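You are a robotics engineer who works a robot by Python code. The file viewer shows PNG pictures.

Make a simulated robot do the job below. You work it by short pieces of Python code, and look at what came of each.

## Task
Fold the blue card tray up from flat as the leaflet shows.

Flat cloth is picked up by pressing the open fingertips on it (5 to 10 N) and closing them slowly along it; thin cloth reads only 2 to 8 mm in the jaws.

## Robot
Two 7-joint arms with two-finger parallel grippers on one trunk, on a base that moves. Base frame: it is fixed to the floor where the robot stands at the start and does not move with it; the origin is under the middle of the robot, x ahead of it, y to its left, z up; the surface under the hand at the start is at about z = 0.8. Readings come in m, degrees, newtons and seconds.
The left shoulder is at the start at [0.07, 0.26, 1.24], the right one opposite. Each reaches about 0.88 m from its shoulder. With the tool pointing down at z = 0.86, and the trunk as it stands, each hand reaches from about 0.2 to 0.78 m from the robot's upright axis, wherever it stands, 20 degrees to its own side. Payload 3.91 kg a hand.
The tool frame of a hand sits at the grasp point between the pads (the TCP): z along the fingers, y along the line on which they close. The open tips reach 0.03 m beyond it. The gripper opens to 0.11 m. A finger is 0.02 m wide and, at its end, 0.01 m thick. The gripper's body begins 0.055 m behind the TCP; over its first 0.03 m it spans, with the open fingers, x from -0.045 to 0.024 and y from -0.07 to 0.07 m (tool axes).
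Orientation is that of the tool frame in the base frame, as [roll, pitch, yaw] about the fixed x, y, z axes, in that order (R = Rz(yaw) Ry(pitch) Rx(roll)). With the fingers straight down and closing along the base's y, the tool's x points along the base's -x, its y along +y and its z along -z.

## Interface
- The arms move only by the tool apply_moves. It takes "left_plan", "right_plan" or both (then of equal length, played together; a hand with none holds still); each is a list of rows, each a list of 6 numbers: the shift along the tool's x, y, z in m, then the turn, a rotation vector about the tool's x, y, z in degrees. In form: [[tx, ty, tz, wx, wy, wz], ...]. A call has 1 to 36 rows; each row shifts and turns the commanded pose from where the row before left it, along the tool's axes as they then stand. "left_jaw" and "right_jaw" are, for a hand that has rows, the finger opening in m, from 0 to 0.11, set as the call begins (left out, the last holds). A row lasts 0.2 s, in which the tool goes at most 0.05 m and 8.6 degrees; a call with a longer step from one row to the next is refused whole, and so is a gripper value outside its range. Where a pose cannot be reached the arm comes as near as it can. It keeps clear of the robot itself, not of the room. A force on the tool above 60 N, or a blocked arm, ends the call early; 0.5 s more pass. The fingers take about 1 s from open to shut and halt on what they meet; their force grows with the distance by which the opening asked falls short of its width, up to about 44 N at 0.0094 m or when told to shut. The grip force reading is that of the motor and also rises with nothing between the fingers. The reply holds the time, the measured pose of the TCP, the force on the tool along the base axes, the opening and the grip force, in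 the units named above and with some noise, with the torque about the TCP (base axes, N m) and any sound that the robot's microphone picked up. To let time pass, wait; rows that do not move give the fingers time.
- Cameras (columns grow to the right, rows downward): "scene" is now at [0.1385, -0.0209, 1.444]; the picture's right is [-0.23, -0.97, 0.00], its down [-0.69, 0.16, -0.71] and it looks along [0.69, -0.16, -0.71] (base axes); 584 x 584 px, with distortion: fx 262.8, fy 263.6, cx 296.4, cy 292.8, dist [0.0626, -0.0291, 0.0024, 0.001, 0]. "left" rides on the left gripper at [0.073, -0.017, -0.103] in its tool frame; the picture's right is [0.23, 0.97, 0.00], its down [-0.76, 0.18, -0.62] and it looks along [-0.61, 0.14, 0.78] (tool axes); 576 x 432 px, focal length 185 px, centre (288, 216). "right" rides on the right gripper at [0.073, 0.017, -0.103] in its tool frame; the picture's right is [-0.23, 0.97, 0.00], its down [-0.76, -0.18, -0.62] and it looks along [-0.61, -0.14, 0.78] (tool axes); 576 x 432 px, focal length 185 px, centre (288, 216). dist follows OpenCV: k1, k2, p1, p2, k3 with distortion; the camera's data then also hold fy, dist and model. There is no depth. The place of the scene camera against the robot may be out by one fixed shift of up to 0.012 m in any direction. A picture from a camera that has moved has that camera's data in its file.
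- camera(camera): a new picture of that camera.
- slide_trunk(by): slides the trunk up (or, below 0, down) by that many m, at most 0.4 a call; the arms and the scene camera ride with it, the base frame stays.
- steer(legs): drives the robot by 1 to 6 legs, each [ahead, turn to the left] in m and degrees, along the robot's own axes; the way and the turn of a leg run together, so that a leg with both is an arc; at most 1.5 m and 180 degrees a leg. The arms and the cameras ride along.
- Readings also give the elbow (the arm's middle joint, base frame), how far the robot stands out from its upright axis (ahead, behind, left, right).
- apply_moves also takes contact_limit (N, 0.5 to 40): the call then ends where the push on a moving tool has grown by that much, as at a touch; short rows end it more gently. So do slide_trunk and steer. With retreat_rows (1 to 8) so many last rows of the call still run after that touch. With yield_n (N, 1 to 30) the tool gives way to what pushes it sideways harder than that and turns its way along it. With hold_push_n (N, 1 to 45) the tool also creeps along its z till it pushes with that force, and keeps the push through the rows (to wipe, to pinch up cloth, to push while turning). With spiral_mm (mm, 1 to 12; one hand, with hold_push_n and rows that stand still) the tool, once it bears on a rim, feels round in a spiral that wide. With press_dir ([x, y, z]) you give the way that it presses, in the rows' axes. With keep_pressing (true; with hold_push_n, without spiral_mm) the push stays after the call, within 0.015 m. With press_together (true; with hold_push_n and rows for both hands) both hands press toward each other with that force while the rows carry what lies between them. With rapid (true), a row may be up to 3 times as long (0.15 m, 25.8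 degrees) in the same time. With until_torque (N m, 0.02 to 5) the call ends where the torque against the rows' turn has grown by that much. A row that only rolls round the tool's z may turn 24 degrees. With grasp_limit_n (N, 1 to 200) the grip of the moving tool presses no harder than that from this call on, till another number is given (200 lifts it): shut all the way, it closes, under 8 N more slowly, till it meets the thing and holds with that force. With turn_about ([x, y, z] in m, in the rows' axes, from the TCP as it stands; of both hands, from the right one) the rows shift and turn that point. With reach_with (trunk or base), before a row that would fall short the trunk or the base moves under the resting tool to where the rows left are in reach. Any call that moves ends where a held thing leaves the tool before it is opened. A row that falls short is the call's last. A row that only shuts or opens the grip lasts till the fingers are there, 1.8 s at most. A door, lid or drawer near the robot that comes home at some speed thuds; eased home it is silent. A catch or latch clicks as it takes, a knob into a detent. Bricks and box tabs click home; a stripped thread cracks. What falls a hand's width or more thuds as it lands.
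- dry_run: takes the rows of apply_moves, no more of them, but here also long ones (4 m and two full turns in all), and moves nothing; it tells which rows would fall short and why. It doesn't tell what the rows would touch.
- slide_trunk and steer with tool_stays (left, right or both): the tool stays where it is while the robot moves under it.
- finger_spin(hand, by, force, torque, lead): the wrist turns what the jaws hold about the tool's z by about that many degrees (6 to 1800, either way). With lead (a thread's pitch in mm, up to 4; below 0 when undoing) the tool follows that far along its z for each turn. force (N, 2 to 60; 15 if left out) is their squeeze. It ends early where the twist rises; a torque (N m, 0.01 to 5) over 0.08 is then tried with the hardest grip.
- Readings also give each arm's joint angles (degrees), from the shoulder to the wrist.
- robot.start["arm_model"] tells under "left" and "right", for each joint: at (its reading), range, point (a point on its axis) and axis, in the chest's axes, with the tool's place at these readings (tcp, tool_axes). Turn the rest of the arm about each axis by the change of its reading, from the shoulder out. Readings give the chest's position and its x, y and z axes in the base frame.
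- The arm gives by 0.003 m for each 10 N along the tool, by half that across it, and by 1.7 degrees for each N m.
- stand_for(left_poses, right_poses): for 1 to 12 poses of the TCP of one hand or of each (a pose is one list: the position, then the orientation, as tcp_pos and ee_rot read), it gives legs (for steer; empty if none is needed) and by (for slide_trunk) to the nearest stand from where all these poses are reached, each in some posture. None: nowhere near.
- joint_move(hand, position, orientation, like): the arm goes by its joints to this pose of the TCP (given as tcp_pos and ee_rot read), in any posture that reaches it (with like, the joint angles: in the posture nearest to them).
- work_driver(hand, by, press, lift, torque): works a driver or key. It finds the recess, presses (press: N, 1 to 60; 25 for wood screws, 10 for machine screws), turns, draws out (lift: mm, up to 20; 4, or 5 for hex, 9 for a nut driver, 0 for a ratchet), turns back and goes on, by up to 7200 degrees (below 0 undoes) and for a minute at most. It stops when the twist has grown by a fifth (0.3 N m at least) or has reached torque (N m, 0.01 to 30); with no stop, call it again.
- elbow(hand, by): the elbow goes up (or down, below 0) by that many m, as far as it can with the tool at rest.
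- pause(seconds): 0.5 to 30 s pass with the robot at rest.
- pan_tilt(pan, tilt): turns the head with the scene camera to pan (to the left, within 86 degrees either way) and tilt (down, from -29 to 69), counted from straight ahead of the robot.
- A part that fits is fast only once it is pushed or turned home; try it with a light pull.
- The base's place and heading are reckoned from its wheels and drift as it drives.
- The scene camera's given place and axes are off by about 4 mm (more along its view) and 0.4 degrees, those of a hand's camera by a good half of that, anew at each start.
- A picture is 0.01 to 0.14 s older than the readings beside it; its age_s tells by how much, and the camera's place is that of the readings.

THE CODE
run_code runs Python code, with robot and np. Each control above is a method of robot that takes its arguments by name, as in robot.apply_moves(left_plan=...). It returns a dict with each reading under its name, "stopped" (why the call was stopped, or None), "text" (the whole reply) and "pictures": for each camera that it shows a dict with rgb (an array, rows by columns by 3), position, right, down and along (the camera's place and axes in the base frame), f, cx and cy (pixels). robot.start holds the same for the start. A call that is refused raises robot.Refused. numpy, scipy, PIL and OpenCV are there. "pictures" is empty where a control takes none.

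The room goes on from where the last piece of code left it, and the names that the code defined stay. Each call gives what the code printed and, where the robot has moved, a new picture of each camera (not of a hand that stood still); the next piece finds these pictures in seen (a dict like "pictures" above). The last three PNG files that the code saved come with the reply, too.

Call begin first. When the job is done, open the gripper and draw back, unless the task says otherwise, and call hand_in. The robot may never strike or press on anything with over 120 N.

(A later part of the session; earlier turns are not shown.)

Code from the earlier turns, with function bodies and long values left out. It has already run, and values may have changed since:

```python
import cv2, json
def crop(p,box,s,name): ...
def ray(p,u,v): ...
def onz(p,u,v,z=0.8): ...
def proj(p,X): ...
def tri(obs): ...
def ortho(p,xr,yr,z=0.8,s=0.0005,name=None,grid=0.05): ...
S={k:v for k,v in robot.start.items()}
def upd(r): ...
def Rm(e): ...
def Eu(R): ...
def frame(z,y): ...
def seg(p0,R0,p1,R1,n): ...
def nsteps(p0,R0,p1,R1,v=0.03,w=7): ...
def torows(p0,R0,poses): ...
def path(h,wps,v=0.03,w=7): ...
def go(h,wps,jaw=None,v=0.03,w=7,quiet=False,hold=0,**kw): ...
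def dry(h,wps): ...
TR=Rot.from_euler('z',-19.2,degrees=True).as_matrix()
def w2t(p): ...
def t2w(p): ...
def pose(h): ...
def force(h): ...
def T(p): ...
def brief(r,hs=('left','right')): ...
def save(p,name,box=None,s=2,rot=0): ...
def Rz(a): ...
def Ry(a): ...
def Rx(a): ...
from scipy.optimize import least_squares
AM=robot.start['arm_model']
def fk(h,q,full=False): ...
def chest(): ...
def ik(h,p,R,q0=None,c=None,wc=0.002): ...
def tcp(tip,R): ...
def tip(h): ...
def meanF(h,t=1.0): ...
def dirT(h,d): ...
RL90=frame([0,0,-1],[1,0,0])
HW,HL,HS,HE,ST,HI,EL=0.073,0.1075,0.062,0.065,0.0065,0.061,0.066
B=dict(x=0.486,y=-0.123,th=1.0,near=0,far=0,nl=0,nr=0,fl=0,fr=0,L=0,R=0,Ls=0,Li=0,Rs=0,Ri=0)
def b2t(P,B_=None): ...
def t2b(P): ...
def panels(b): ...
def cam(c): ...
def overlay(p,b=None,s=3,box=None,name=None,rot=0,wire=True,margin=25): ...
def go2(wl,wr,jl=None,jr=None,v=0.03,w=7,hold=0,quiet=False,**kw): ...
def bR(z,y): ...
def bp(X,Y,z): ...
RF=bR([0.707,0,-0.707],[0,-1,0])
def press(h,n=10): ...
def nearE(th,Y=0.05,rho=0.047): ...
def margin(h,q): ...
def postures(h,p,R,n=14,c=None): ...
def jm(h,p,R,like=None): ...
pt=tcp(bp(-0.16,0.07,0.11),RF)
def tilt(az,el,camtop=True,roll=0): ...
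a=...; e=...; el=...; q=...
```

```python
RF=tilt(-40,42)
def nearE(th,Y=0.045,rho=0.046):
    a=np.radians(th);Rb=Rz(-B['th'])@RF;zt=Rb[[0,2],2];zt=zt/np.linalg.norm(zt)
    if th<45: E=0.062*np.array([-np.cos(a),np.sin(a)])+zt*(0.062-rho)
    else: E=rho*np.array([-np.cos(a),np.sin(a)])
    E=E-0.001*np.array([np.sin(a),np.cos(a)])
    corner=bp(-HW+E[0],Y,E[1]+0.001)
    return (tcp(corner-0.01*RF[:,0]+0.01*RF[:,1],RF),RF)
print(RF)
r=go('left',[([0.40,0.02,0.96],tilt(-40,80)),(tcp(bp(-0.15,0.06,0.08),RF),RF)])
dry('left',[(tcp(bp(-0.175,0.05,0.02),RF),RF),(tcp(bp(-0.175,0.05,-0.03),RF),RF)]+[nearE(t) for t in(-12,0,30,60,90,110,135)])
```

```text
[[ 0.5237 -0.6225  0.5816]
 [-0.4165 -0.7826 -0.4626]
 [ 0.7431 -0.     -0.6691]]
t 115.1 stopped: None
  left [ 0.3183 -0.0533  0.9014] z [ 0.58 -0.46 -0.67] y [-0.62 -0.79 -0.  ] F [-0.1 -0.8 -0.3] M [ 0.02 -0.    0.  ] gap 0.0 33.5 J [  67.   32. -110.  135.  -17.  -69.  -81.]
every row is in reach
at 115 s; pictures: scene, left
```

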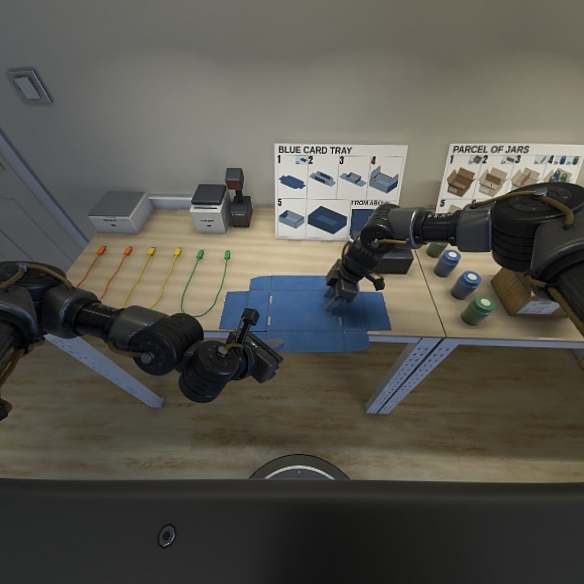

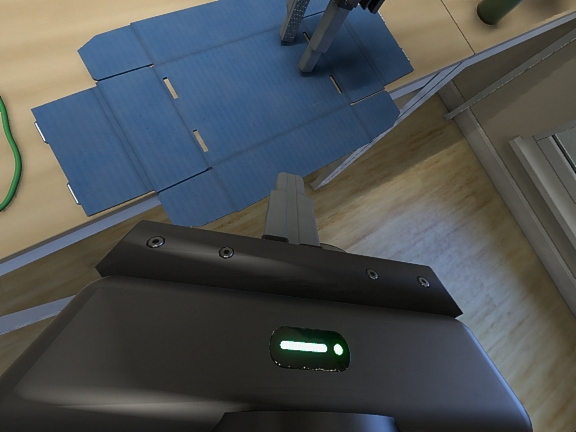

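```python
p0,_=nearE(-10)
r=go('left',[(p0-0.05*RF[:,2],RF)],v=0.02,hold=1)
r=go('left',[(p0,RF)],v=0.006,contact_limit=4)
r=go('left',[nearE(t) for t in range(-5,41,5)],v=0.01,contact_limit=10)
print(meanF('left'),force('right'))
B['near']=40
overlay(cam('left'),name='a.png',s=None);overlay(cam('right'),name='b.png',s=None);
```

```text
t 116.6 stopped: None
  left [ 0.3066 -0.0439  0.8236] z [ 0.58 -0.47 -0.67] y [-0.63 -0.78  0.  ] F [-0.8 -0.3  0.3] M [0.04 0.01 0.01] gap 0.0 33.6 J [  36.   38.  -95.  126.   16.  -59. -133.]
t 119.2 stopped: None
  left [ 0.3339 -0.0709  0.7901] z [ 0.58 -0.46 -0.67] y [-0.62 -0.78 -0.  ] F [-0.  -0.2 -0.9] M [ 0.01 -0.01 -0.01] gap 0.0 33.6 J [  37.   32.  -95.  116.   13.  -55. -129.]
t 121.8 stopped: None
  left [ 0.3422 -0.0662  0.8408] z [ 0.58 -0.46 -0.67] y [-0.62 -0.78  0.  ] F [-6.7  5.3 -2.1] M [-0.    0.09  0.06] gap 0.0 33.7 J [  44.   34.  -91.  123.   -4.  -60. -114.]
[-6.5433  4.4983 -1.2   ] [ 5.2818 -2.3963 12.    ]
at 123 s; pictures: scene, left, a.png, b.png
```

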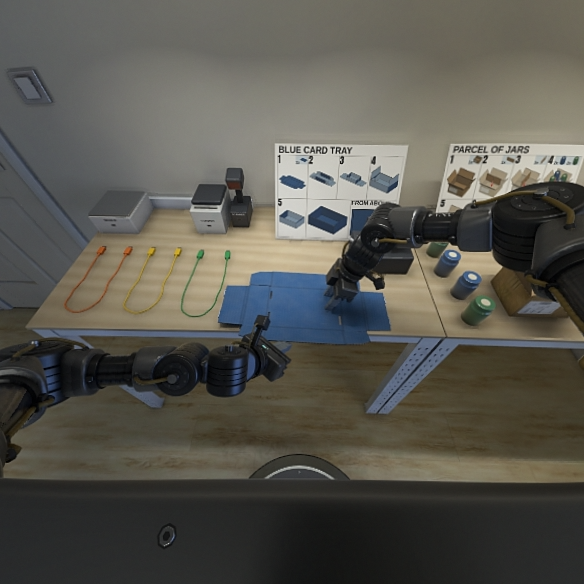

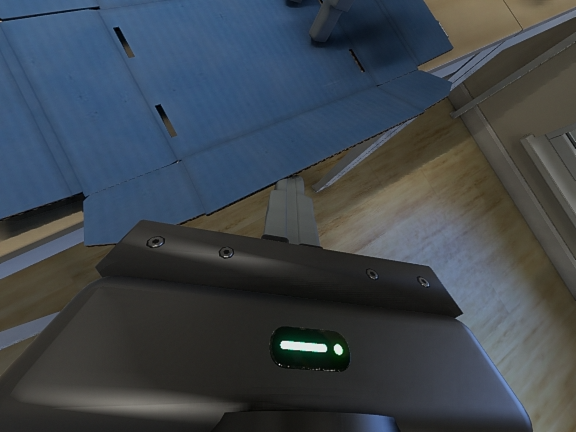

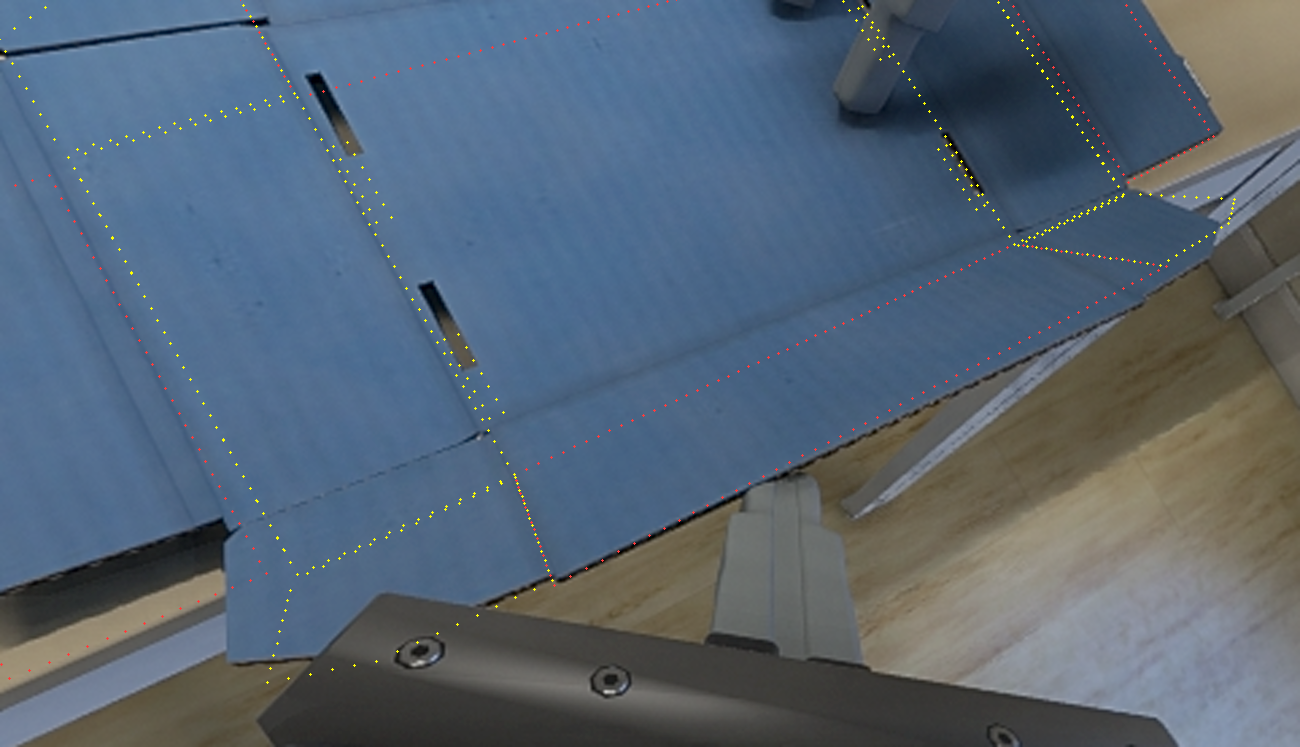

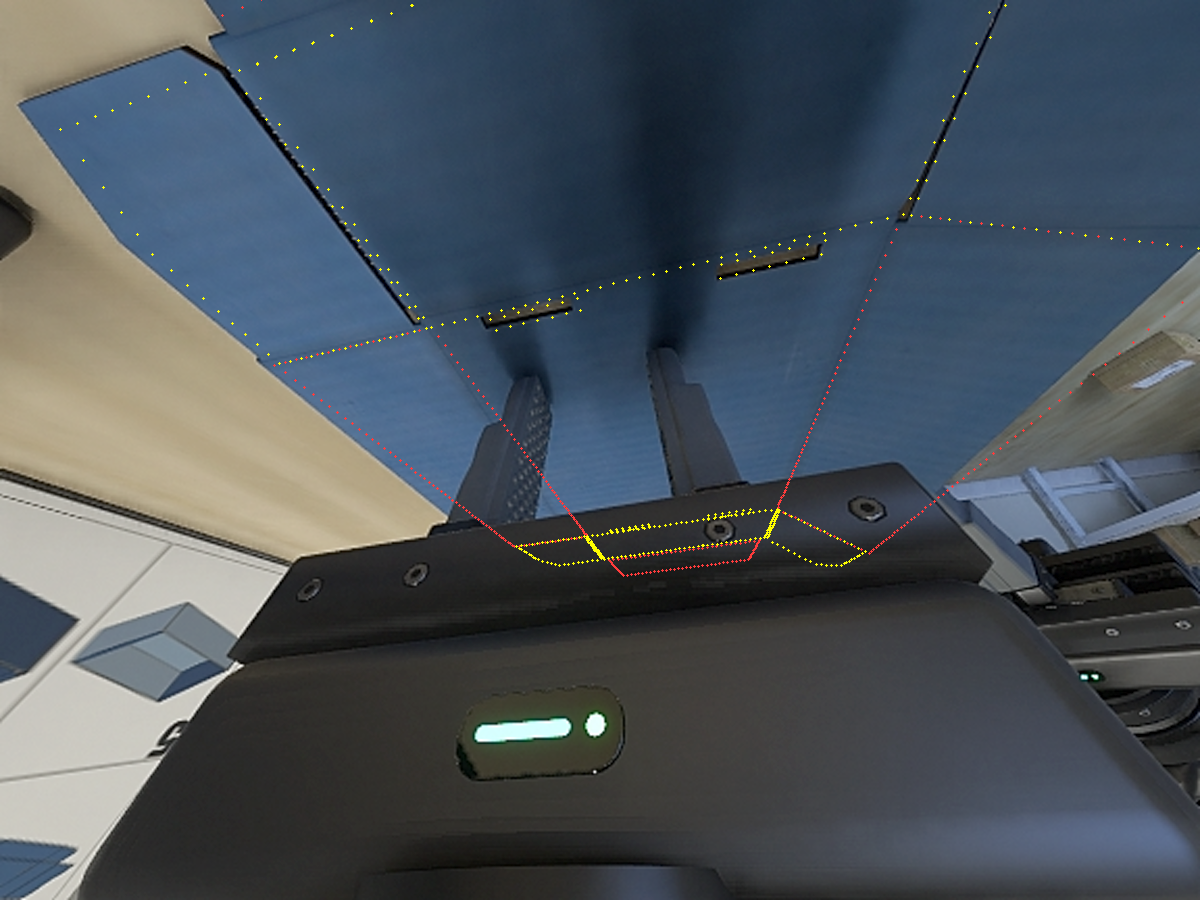

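```python
r=go('left',[nearE(t) for t in (30,20,10,0,-10)],v=0.01)
p0,_=nearE(-10)
r=go('left',[(p0-0.05*RF[:,2],RF),(tcp(bp(-0.17,0.06,0.07),RF),RF)],v=0.02,hold=1)
B['near']=0
overlay(cam('left'),name='a.png',s=None);overlay(cam('right'),name='b.png',s=None);overlay(cam('scene'),name='c.png',s=None);
print(force('right'))
```

```text
t 125.2 stopped: None
  left [ 0.3379 -0.0696  0.791 ] z [ 0.58 -0.47 -0.67] y [-0.62 -0.78  0.  ] F [-0.5  0.   0.3] M [-0.02 -0.02 -0.01] gap 0.0 33.7 J [  38.   32.  -94.  116.   10.  -54. -127.]
t 127.0 stopped: None
  left [ 0.2975 -0.0533  0.8897] z [ 0.58 -0.46 -0.67] y [-0.62 -0.79  0.  ] F [ 0.1  0.  -0.1] M [ 0.    0.   -0.01] gap 0.0 33.5 J [  49.   36. -100.  137.    5.  -71. -116.]
[ 2.6494 -1.8305 11.6   ]
at 127 s; pictures: scene, left, a.png, b.png, c.png
```

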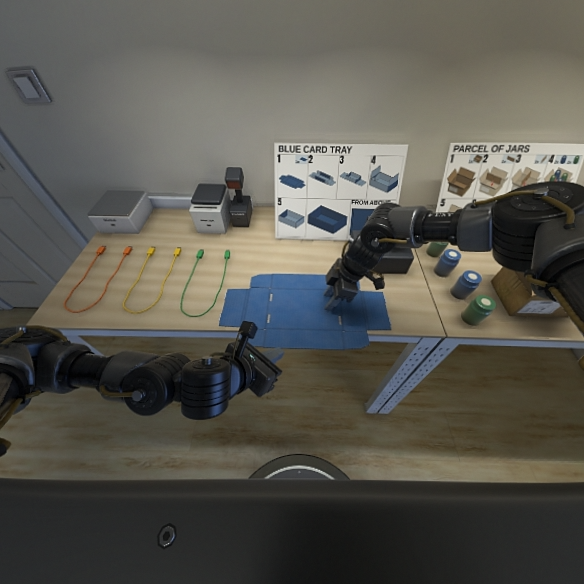

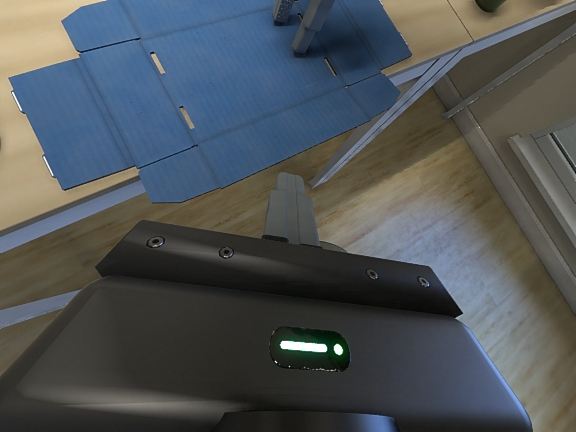

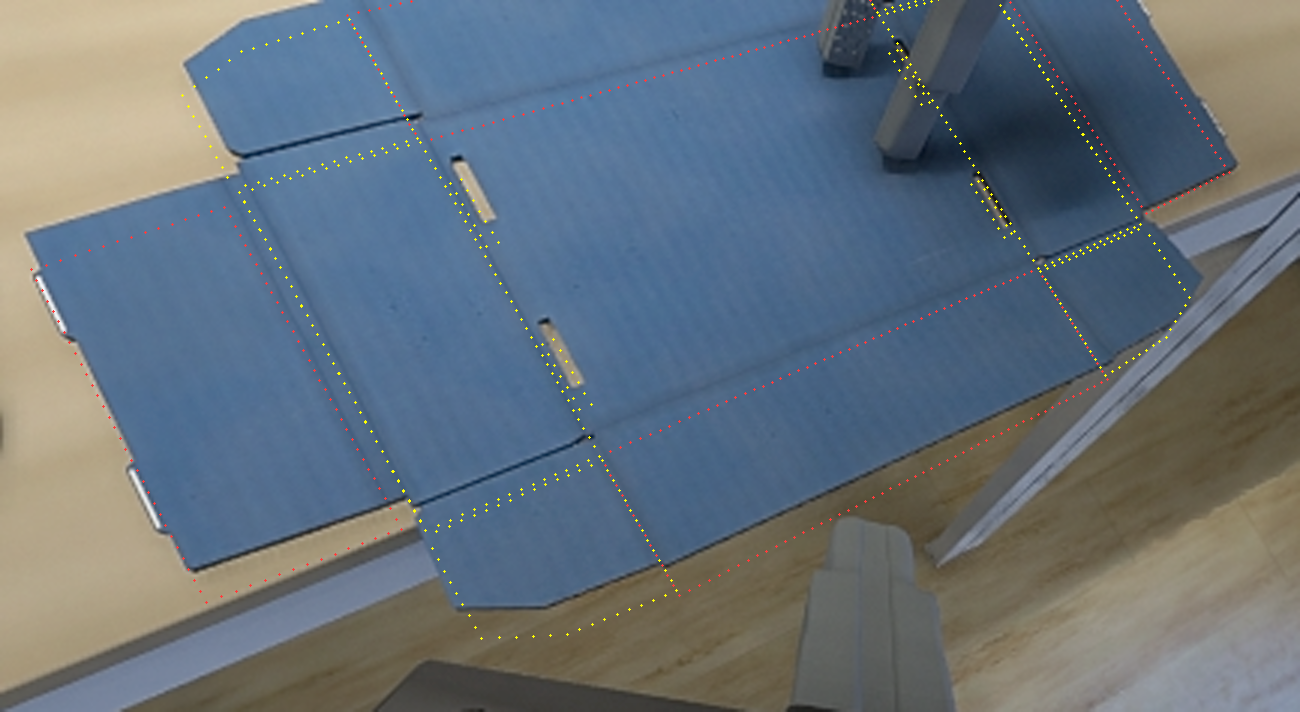

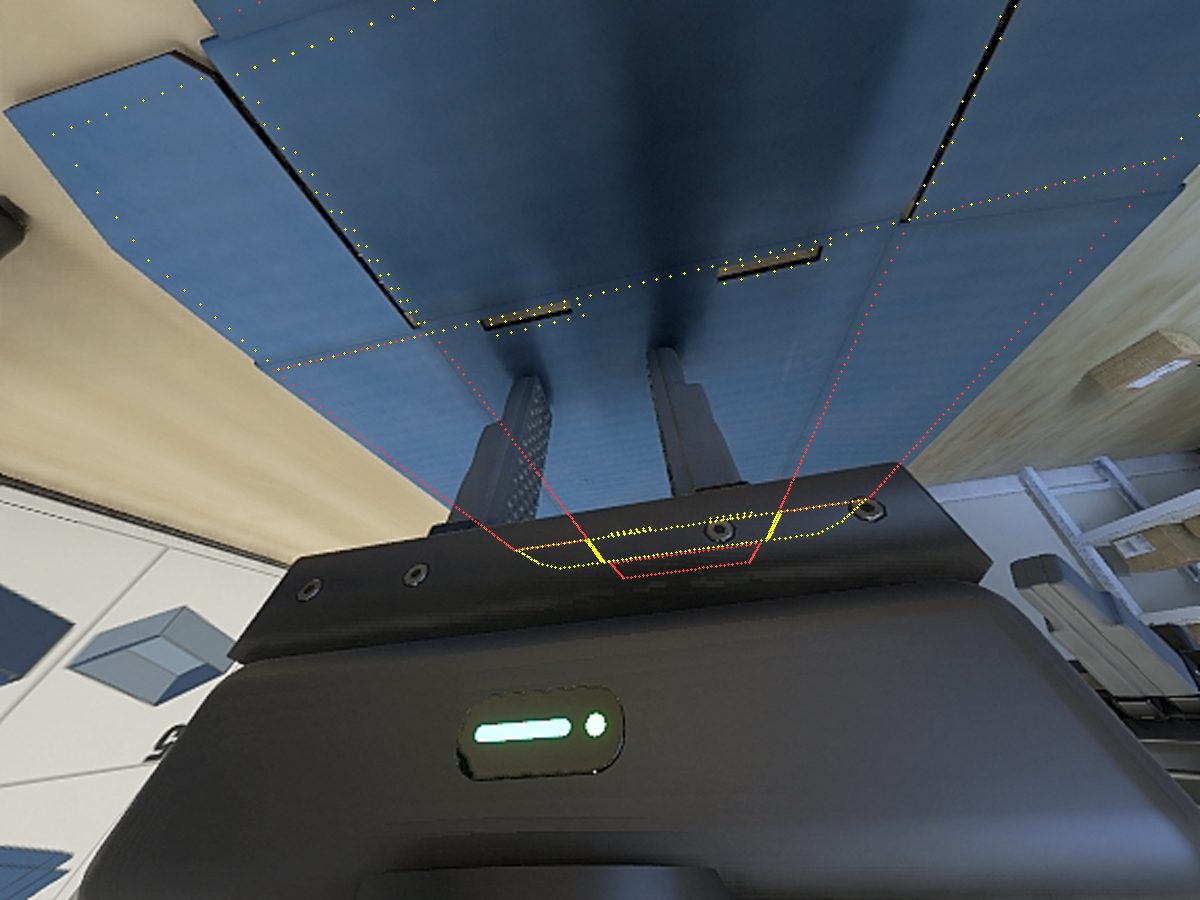

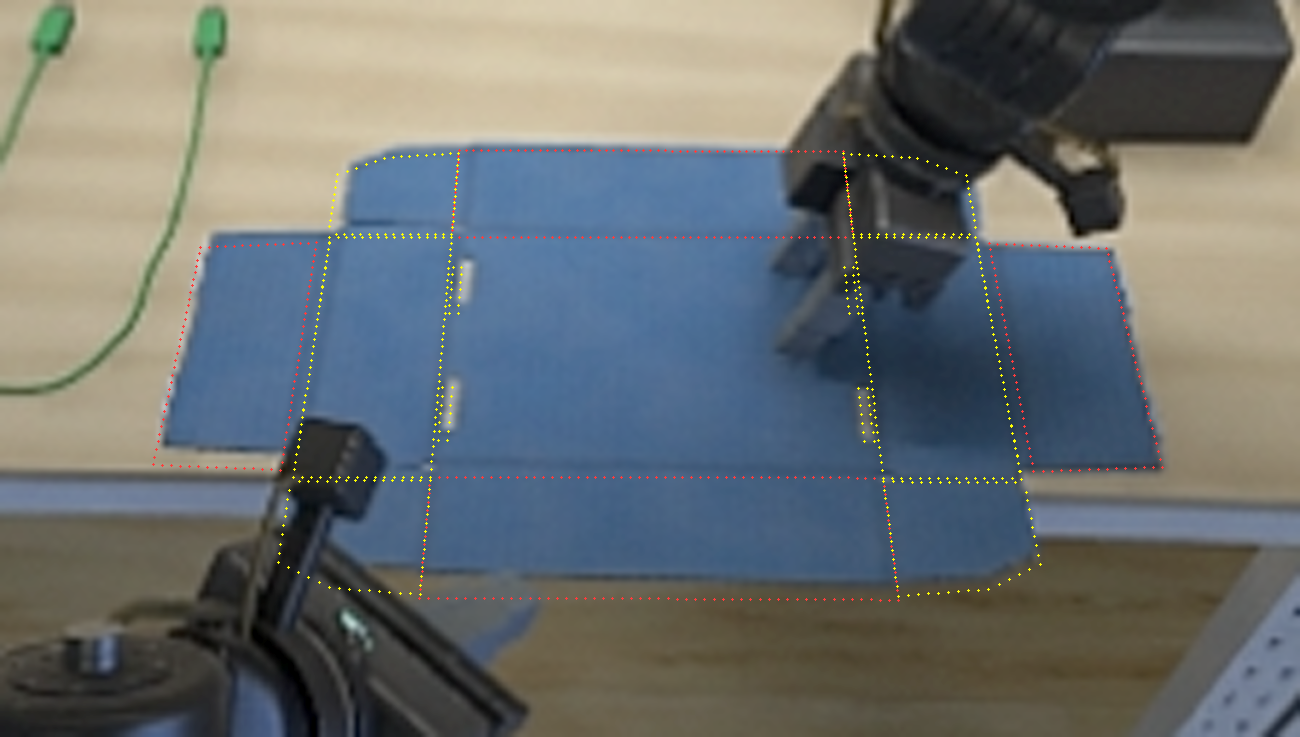

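```python
def sample(p,pts):
    sh=pts.shape[:-1];uv=proj(p,pts.reshape(-1,3)).astype(np.float32)
    return cv2.remap(p['rgb'],uv[:,0].reshape(sh),uv[:,1].reshape(sh),cv2.INTER_LINEAR)
def fitslots(ps,which=None,apply=True,wx=0.03,wy=0.016):
    src=[];dst=[]
    for p in ps:
      for sx in(-1,1):
        for sy in(-1,1):
            if which and (sx,sy) not in which:continue
            c=np.array([sx*.0378,sy*.103,0]);s=0.0005
            gx,gy=np.meshgrid(np.arange(-wx,wx,s),np.arange(-wy,wy,s))
            P3=b2t(np.stack([gx+c[0],gy+c[1],0*gx-0.0003],-1))
            im=sample(p,P3).astype(float)
            m=((im[...,0]+3)/(im[...,2]+3)>0.85)&(im.sum(-1)>90)
            n,lab,st,ce=cv2.connectedComponentsWithStats(m.astype(np.uint8))
            for i in range(1,n):
                w,h=st[i,2]*s,st[i,3]*s
                if 0.022<w<0.036 and h<0.010 and st[i,0]>0 and st[i,0]+st[i,2]<m.shape[1]:
                    d=P3[lab==i].mean(0);src.append(c[:2]);dst.append(d[:2]);print('  slot',sx,sy,d[:2],round(w,3),round(h,4))
    if len(src)<2:print('too few');return
    src=np.array(src);dst=np.array(dst)
    f=lambda v:np.r_[(src@Rz(v[2])[:2,:2].T+v[:2]-dst).ravel()]
    s=least_squares(f,[B['x'],B['y'],B['th']],x_scale=[.01,.01,1])
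    print('fit',s.x,'res',np.abs(s.fun).max().round(4))
    if apply:B.update(x=s.x[0],y=s.x[1],th=s.x[2])
p,R=pose('right')
r=go('right',[(p+[0,0,0.03],None)])
fitslots([cam('left'),cam('right')])
RHo=bR([0,0.33,-0.94],[-1,0,0])
r=go('right',[(tcp(bp(0.012,-0.035,0.02),RHo),RHo)],jaw=0.04,hold=1)
r=go('right',[(tcp(bp(0.012,-0.035,-0.003),RHo),RHo)],v=0.002,contact_limit=3)
r=press('right',22)
RF=tilt(-35,33);RF=frame(RF[:,2],np.cross(RF[:,2],np.cross(Rz(B['th'])[:,1],RF[:,2])));
if RF[2,0]<0: RF=RF@Rz(180)
print(RF)
def nearE(th,Y=0.03,rho=0.045,d0=0.028):
    a=np.radians(th);Rb=Rz(-B['th'])@RF;zt=Rb[[0,2],2];zt=zt/np.linalg.norm(zt);sl=np.degrees(np.arcsin(-zt[1]))
    if th<sl: E=0.062*np.array([-np.cos(a),np.sin(a)])+zt*(0.062-rho+(d0-0.062+rho)*(1-max(th,0)/sl))
    else: E=rho*np.array([-np.cos(a),np.sin(a)])
    E=E-0.001*np.array([np.sin(a),np.cos(a)])
    corner=bp(-HW+E[0],Y,E[1]+0.001)
    return (tcp(corner-0.01*RF[:,0]+0.01*RF[:,1],RF),RF)
dry('left',[(nearE(0)[0]-0.05*RF[:,2],RF)]+[nearE(t) for t in(0,30,60,90,110,135)])
```

```text
t 127.8 stopped: None
  right [ 0.5108 -0.1998  0.859 ] z [-0.01  0.33 -0.94] y [-1.   -0.03 -0.  ] F [ 0.3 -0.2  0.7] M [-0.   -0.05 -0.01] gap 0.0407 0.0 J [  87.   17. -114.   77.  -48.   12.   64.]
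  slot -1 -1 [ 0.4559 -0.2271] 0.028 0.0055
  slot -1 1 [ 0.4547 -0.0203] 0.03 0.006
  slot 1 1 [ 0.5318 -0.0203] 0.029 0.0065
  slot -1 -1 [ 0.4553 -0.2262] 0.03 0.004
  slot 1 -1 [ 0.5309 -0.2261] 0.03 0.004
fit [ 0.4933 -0.1234  0.0527] res 0.0008
t 128.8 stopped: None
  right [ 0.5057 -0.1673  0.8471] z [-0.    0.33 -0.94] y [-1.  0.  0.] F [-0.3 -0.1  0.3] M [ 0.04  0.01 -0.02] gap 0.0407 0.0 J [  85.   13. -113.   75.  -48.    9.   67.]
t 131.2 stopped: stopped in row 9 (right hand): the force on the tool changed by as much as was asked; the commanded pose now lies on the row's line, as far along as the tool got
  right [ 0.5041 -0.1675  0.8342] z [ 0.    0.33 -0.94] y [-1.  0.  0.] F [-0.4 -0.  -0.6] M [-0.03 -0.02  0.  ] gap 0.0407 0.0 J [  84.   12. -113.   74.  -47.    9.   66.]
t 132.5 stopped: None
  right [ 0.5041 -0.1677  0.8338] z [ 0.    0.33 -0.94] y [-1.  0. -0.] F [ 0.2 -1.6 21.9] M [-0.06  0.1   0.01] gap 0.0407 0.1 J [  83.   12. -113.   73.  -47.    9.   65.]
[[ 0.6212 -0.3761  0.6874]
 [ 0.0006 -0.877  -0.4804]
 [ 0.7836  0.2988 -0.5446]]
every row is in reach
at 133 s; pictures: scene, right
```

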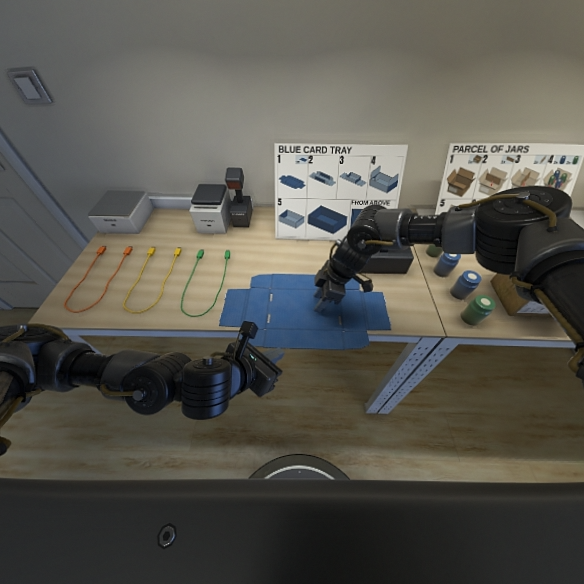

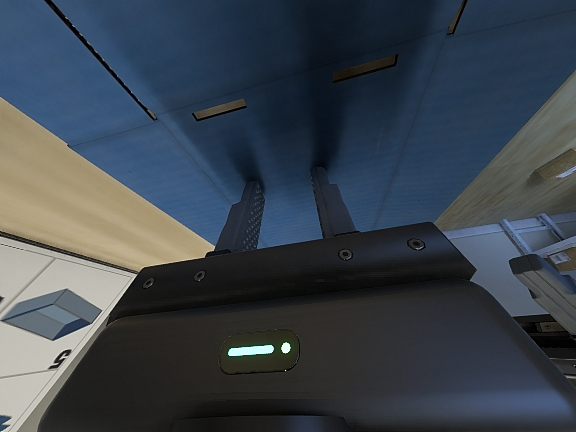

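```python
p0,_=nearE(0)
r=go('left',[(p0-0.06*RF[:,2]+[0,0,0.02],RF),(p0-0.05*RF[:,2],RF)],v=0.02,hold=1)
r=go('left',[(p0,RF)],v=0.006,contact_limit=4)
for a,b in((0,20),(20,40),(40,60)):
    r=go('left',[nearE(t) for t in range(a+5,b+1,5)],v=0.01,contact_limit=8,hold=3)
    if r['stopped']:break
    B['near']=b
overlay(cam('left'),name='a.png',s=None);overlay(cam('right'),name='b.png',s=None);
```

```text
t 134.2 stopped: None
  left [ 0.3156 -0.0637  0.8211] z [ 0.69 -0.48 -0.55] y [-0.37 -0.88  0.3 ] F [ 0.  -0.7 -0.3] M [ 0.01 -0.02  0.  ] gap 0.0 33.5 J [  19.   32.  -81.  122.   32.  -50. -138.]
t 136.6 stopped: None
  left [ 0.3496 -0.087   0.7931] z [ 0.69 -0.48 -0.54] y [-0.38 -0.88  0.3 ] F [-0.6 -0.4 -0.8] M [0.01 0.   0.04] gap 0.0 34.2 J [  22.   28.  -81.  112.   25.  -46. -130.]
t 138.4 stopped: None
  left [ 0.3482 -0.0876  0.821 ] z [ 0.68 -0.49 -0.55] y [-0.38 -0.87  0.31] F [-0.5  0.2 -4.1] M [-0.04  0.06 -0.01] gap 0.0 33.7 J [  23.   29.  -80.  117.   23.  -51. -129.]
t 140.1 stopped: None
  left [ 0.3539 -0.0885  0.8384] z [ 0.68 -0.47 -0.55] y [-0.37 -0.88  0.3 ] F [-0.3 -0.2 -6.6] M [ 0.07  0.18 -0.01] gap 0.0 32.9 J [  25.   28.  -79.  119.   22.  -56. -128.]
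t 141.7 stopped: None
  left [ 0.3651 -0.0893  0.8545] z [ 0.69 -0.48 -0.54] y [-0.38 -0.88  0.3 ] F [-4.  -1.2 -2.8] M [ 0.01  0.14 -0.06] gap 0.0 33.7 J [  27.   28.  -78.  120.   19.  -56. -126.]
at 142 s; pictures: scene, left, a.png, b.png
```

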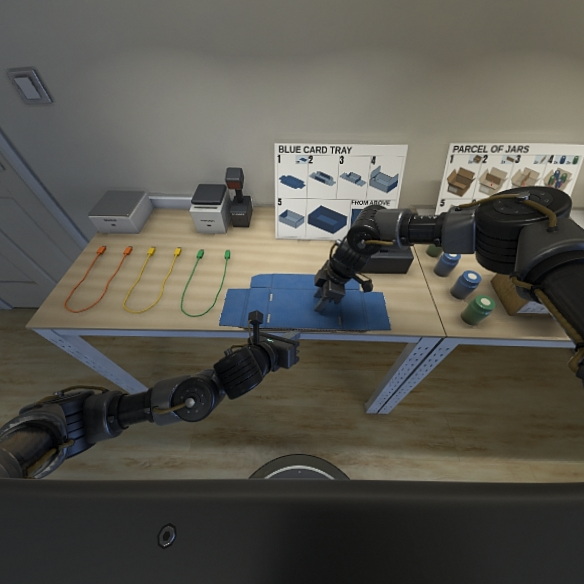

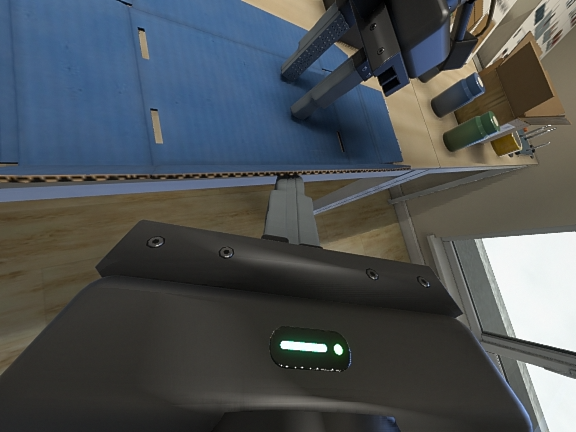

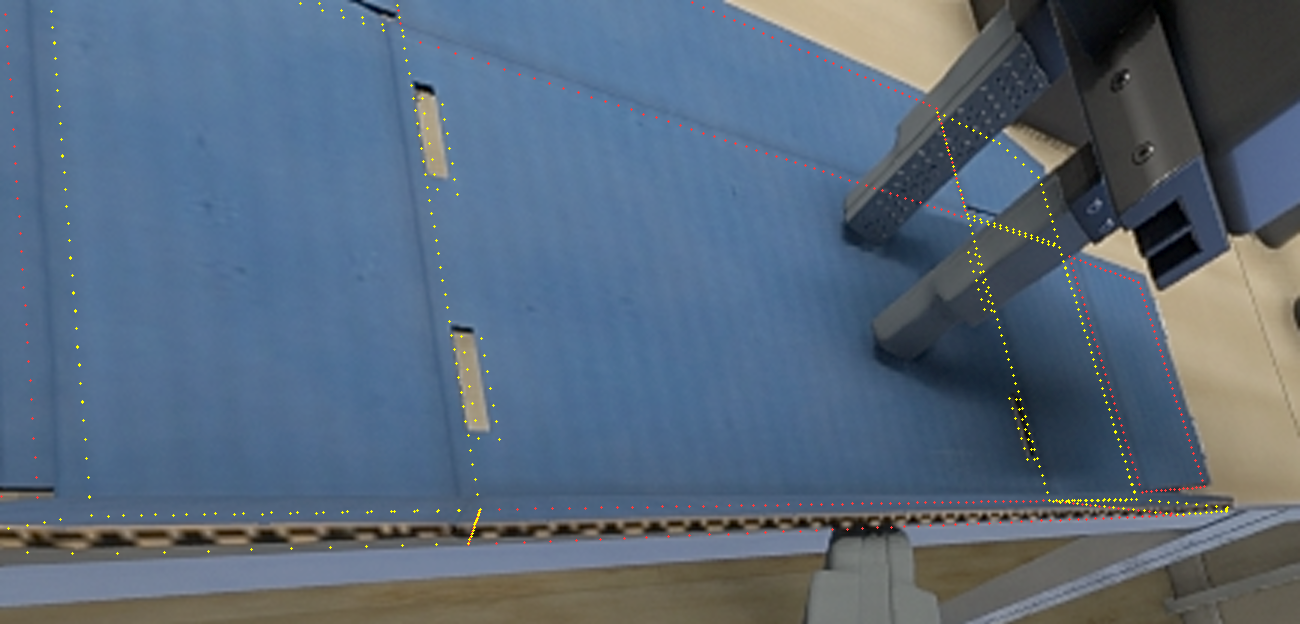

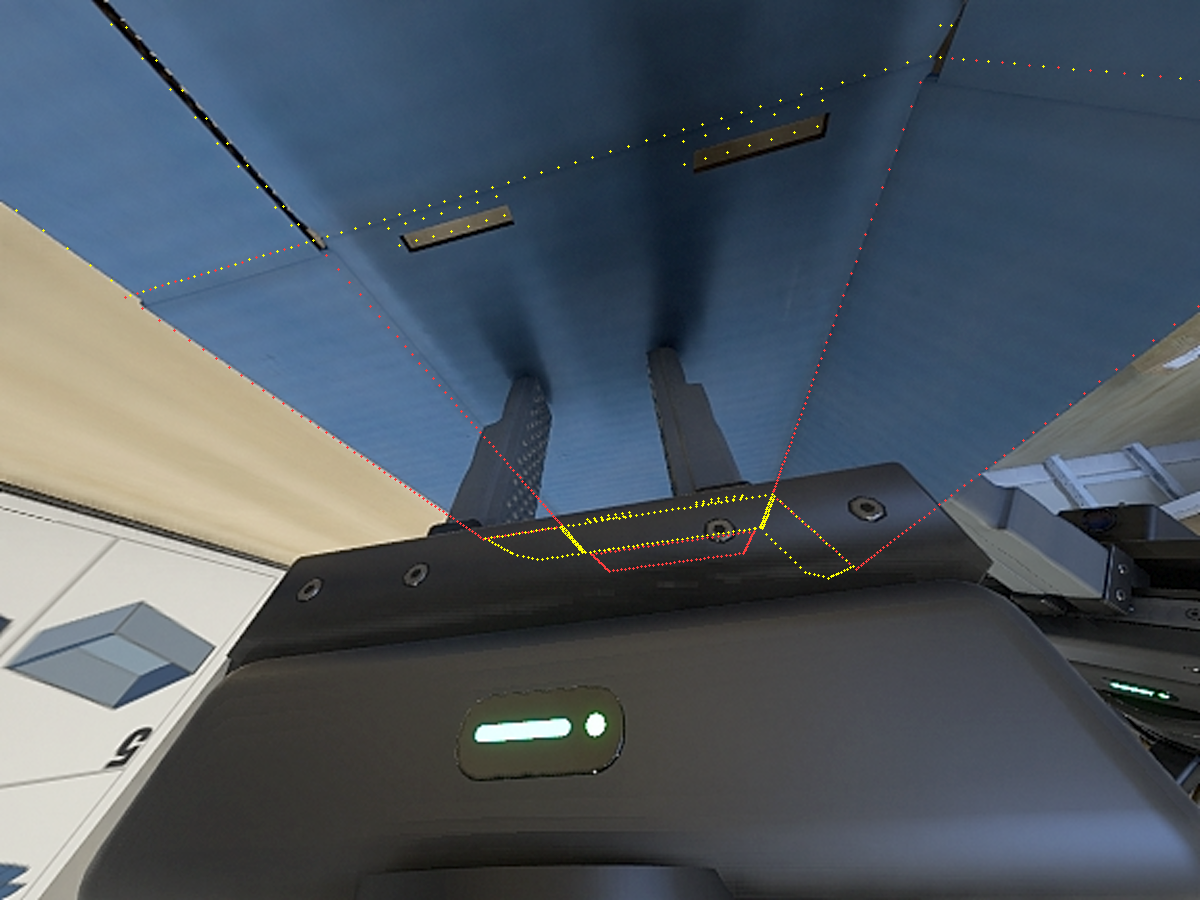

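```python
for a,b in((60,80),(80,100)):
    r=go('left',[nearE(t) for t in range(a+5,b+1,5)],v=0.01,contact_limit=8,hold=3)
    if r['stopped']:break
    B['near']=b
overlay(cam('right'),name='a.png',s=None)
r=go('left',[nearE(t) for t in (90,80,70,60,50)],v=0.01)
p0,_=nearE(50)
r=go('left',[(p0-0.03*RF[:,2]+[0,0,0.03],RF)],hold=3)
B['near']=75
pl=cam('left');pr=cam('right')
overlay(pl,name='b.png',s=None);overlay(pr,name='c.png',s=None);
```

```text
t 143.4 stopped: None
  left [ 0.3806 -0.0874  0.8595] z [ 0.69 -0.48 -0.54] y [-0.38 -0.88  0.3 ] F [-5.2 -0.3  2.6] M [-0.03 -0.01 -0.06] gap 0.0 33.4 J [  30.   29.  -76.  119.   11.  -56. -118.]
t 145.0 stopped: None
  left [ 0.3957 -0.0886  0.8579] z [ 0.69 -0.48 -0.54] y [-0.38 -0.88  0.3 ] F [-3.3 -1.2  3.3] M [-0.05 -0.04 -0.05] gap 0.0 34.2 J [  31.   29.  -75.  116.    7.  -54. -114.]
t 146.5 stopped: None
  left [ 0.3623 -0.087   0.8437] z [ 0.69 -0.47 -0.55] y [-0.37 -0.88  0.29] F [-0.2 -0.5  0.6] M [-0.02 -0.01 -0.02] gap 0.0 33.7 J [  27.   29.  -79.  119.   19.  -56. -125.]
t 148.3 stopped: None
  left [ 0.3389 -0.073   0.8928] z [ 0.68 -0.48 -0.55] y [-0.38 -0.88  0.3 ] F [ 1.  -0.4 -0.5] M [-0.01 -0.    0.02] gap 0.0 33.3 J [  26.   31.  -78.  130.   23.  -64. -131.]
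at 148 s; pictures: scene, left, a.png, b.png, c.png
```

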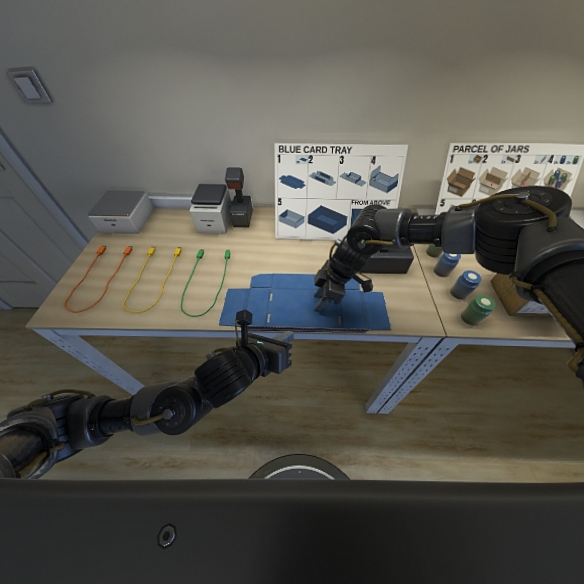

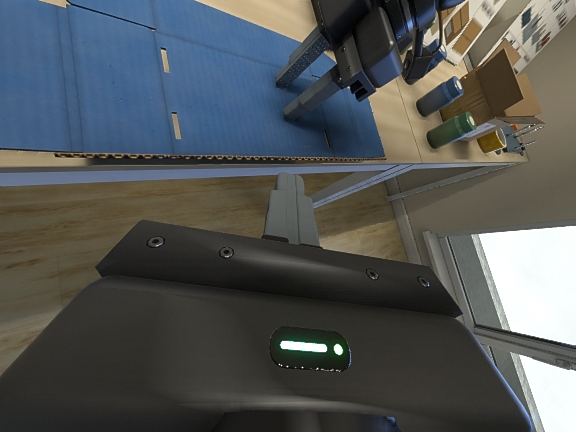

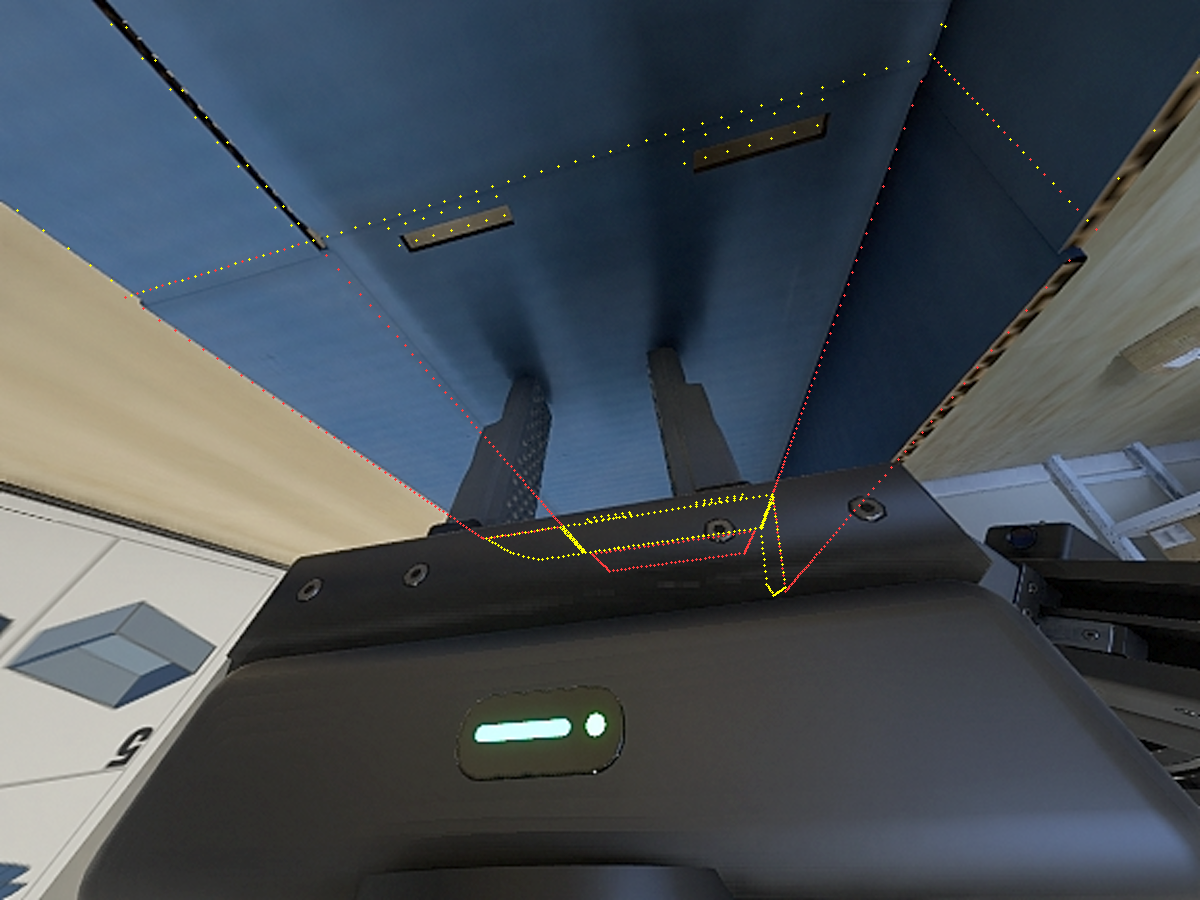

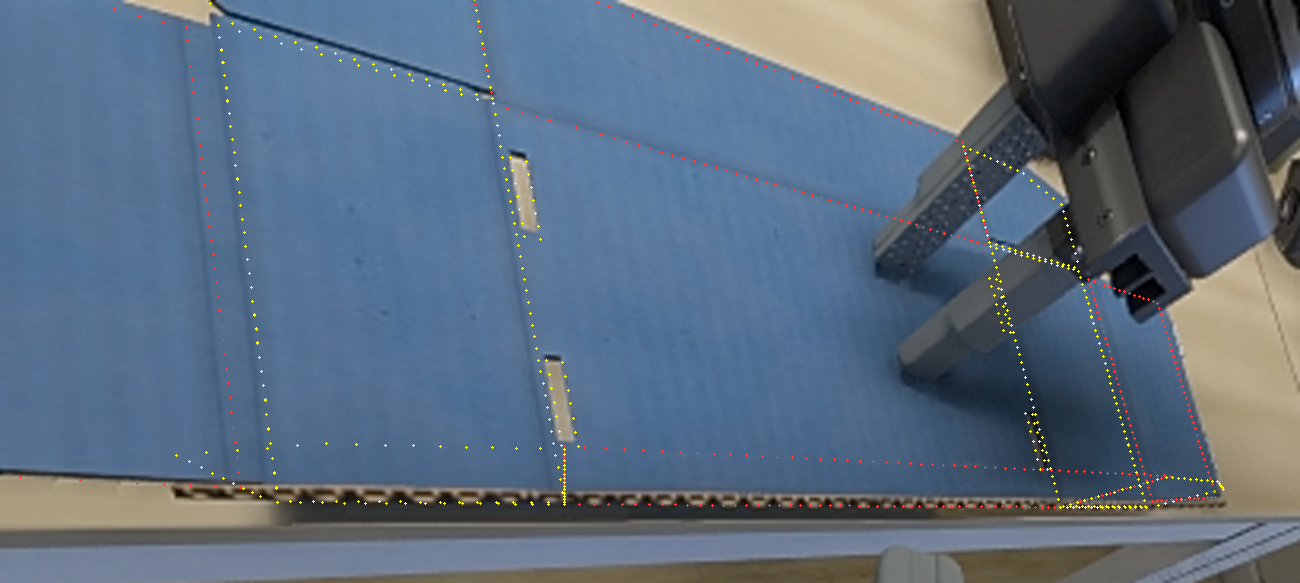

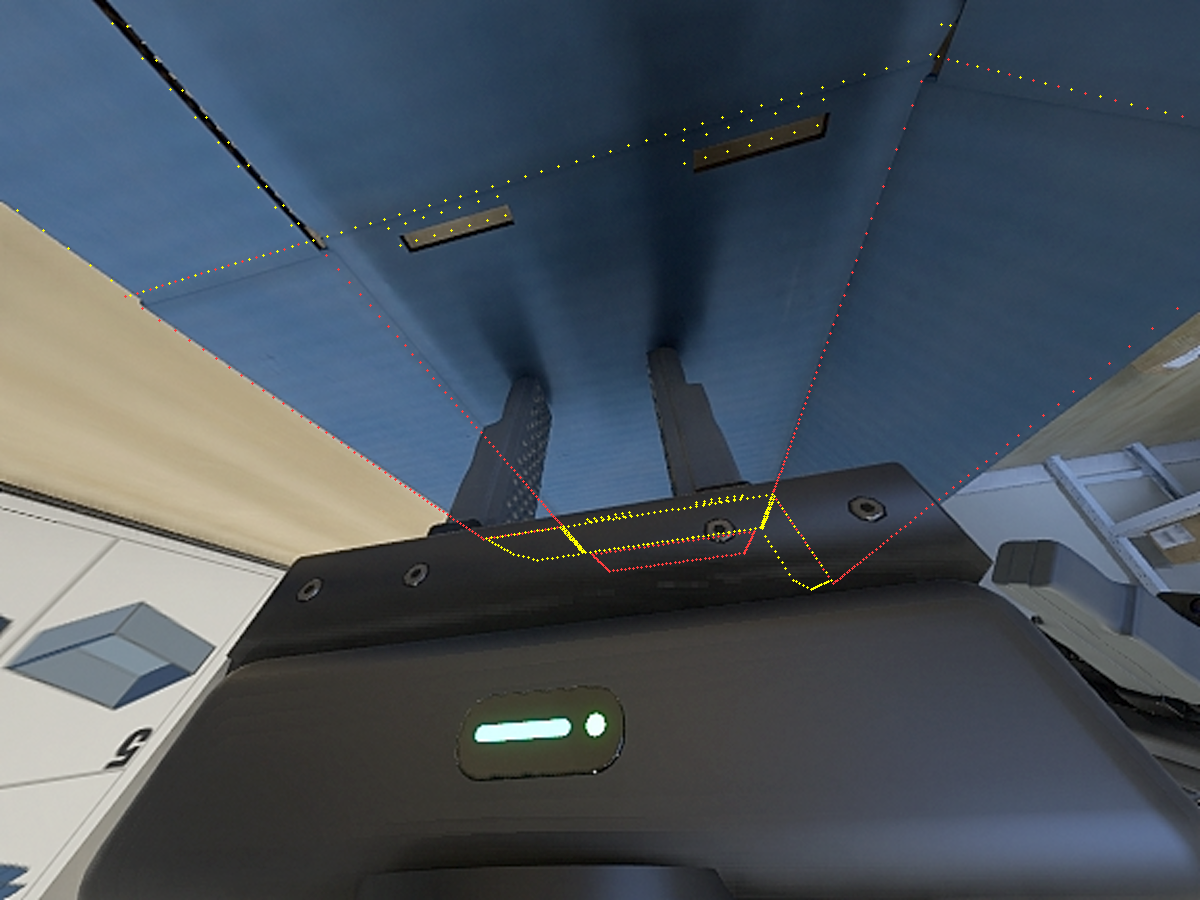

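```python
def angfrom(p,u,v,key,edge=(2,3),rng=(0,170),panel=None):
    best=[]
    for t in np.arange(*rng,0.5):
        b=dict(B);b[key]=t;P_=panels(b)[panel or key];o,d=ray(p,u,v)
        a,c=P_[edge[0]],P_[edge[1]]
        pts=np.linspace(a,c,200);e=np.linalg.norm(np.cross(pts-o,d),axis=1).min()
        best.append((e,t))
    e=np.array([b[0] for b in best]);return [(best[i][1],round(e[i],4)) for i in range(1,len(e)-1) if e[i]<=e[i-1] and e[i]<e[i+1]]
print(angfrom(pl,260,157.5,'near'))
r=go('left',[nearE(55)],v=0.01)
r=go('left',[nearE(t) for t in range(60,126,5)],v=0.01,contact_limit=10,hold=5)
B['near']=125
overlay(cam('right'),name='a.png',s=None)
r=go('left',[nearE(t) for t in (115,105,95,85,75,65)],v=0.01)
p0,_=nearE(65)
r=go('left',[(p0-0.02*RF[:,2]+[0,0,0.03],RF)],hold=3)
B['near']=85
pl=cam('left');pr=cam('right')
overlay(pl,name='b.png',s=None);overlay(pr,name='c.png',s=None);
```

```text
[(np.float64(64.5), np.float64(0.0002))]
t 150.1 stopped: None
  left [ 0.3621 -0.0878  0.8495] z [ 0.69 -0.48 -0.54] y [-0.37 -0.88  0.31] F [-0.   0.4  0.7] M [ 0.   -0.03 -0.02] gap 0.0 33.8 J [  27.   29.  -79.  120.   20.  -56. -126.]
t 154.1 stopped: None
  left [ 0.4137 -0.0885  0.8507] z [ 0.69 -0.48 -0.55] y [-0.38 -0.88  0.29] F [-7.3  1.2 -1.5] M [-0.01  0.09 -0.02] gap 0.0 33.6 J [  33.   28.  -74.  113.    3.  -53. -110.]
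t 155.8 stopped: None
  left [ 0.3719 -0.0884  0.8529] z [ 0.69 -0.48 -0.55] y [-0.38 -0.88  0.3 ] F [-0.2 -0.6  0.6] M [-0.02  0.    0.04] gap 0.0 34.0 J [  29.   29.  -78.  119.   15.  -56. -121.]
t 156.8 stopped: None
  left [ 0.3559 -0.0783  0.8954] z [ 0.69 -0.48 -0.54] y [-0.37 -0.88  0.3 ] F [ 0.4 -0.2  0.5] M [-0.03 -0.01 -0.02] gap 0.0 33.3 J [  29.   31.  -77.  128.   16.  -63. -123.]
at 157 s; pictures: scene, left, a.png, b.png, c.png
```

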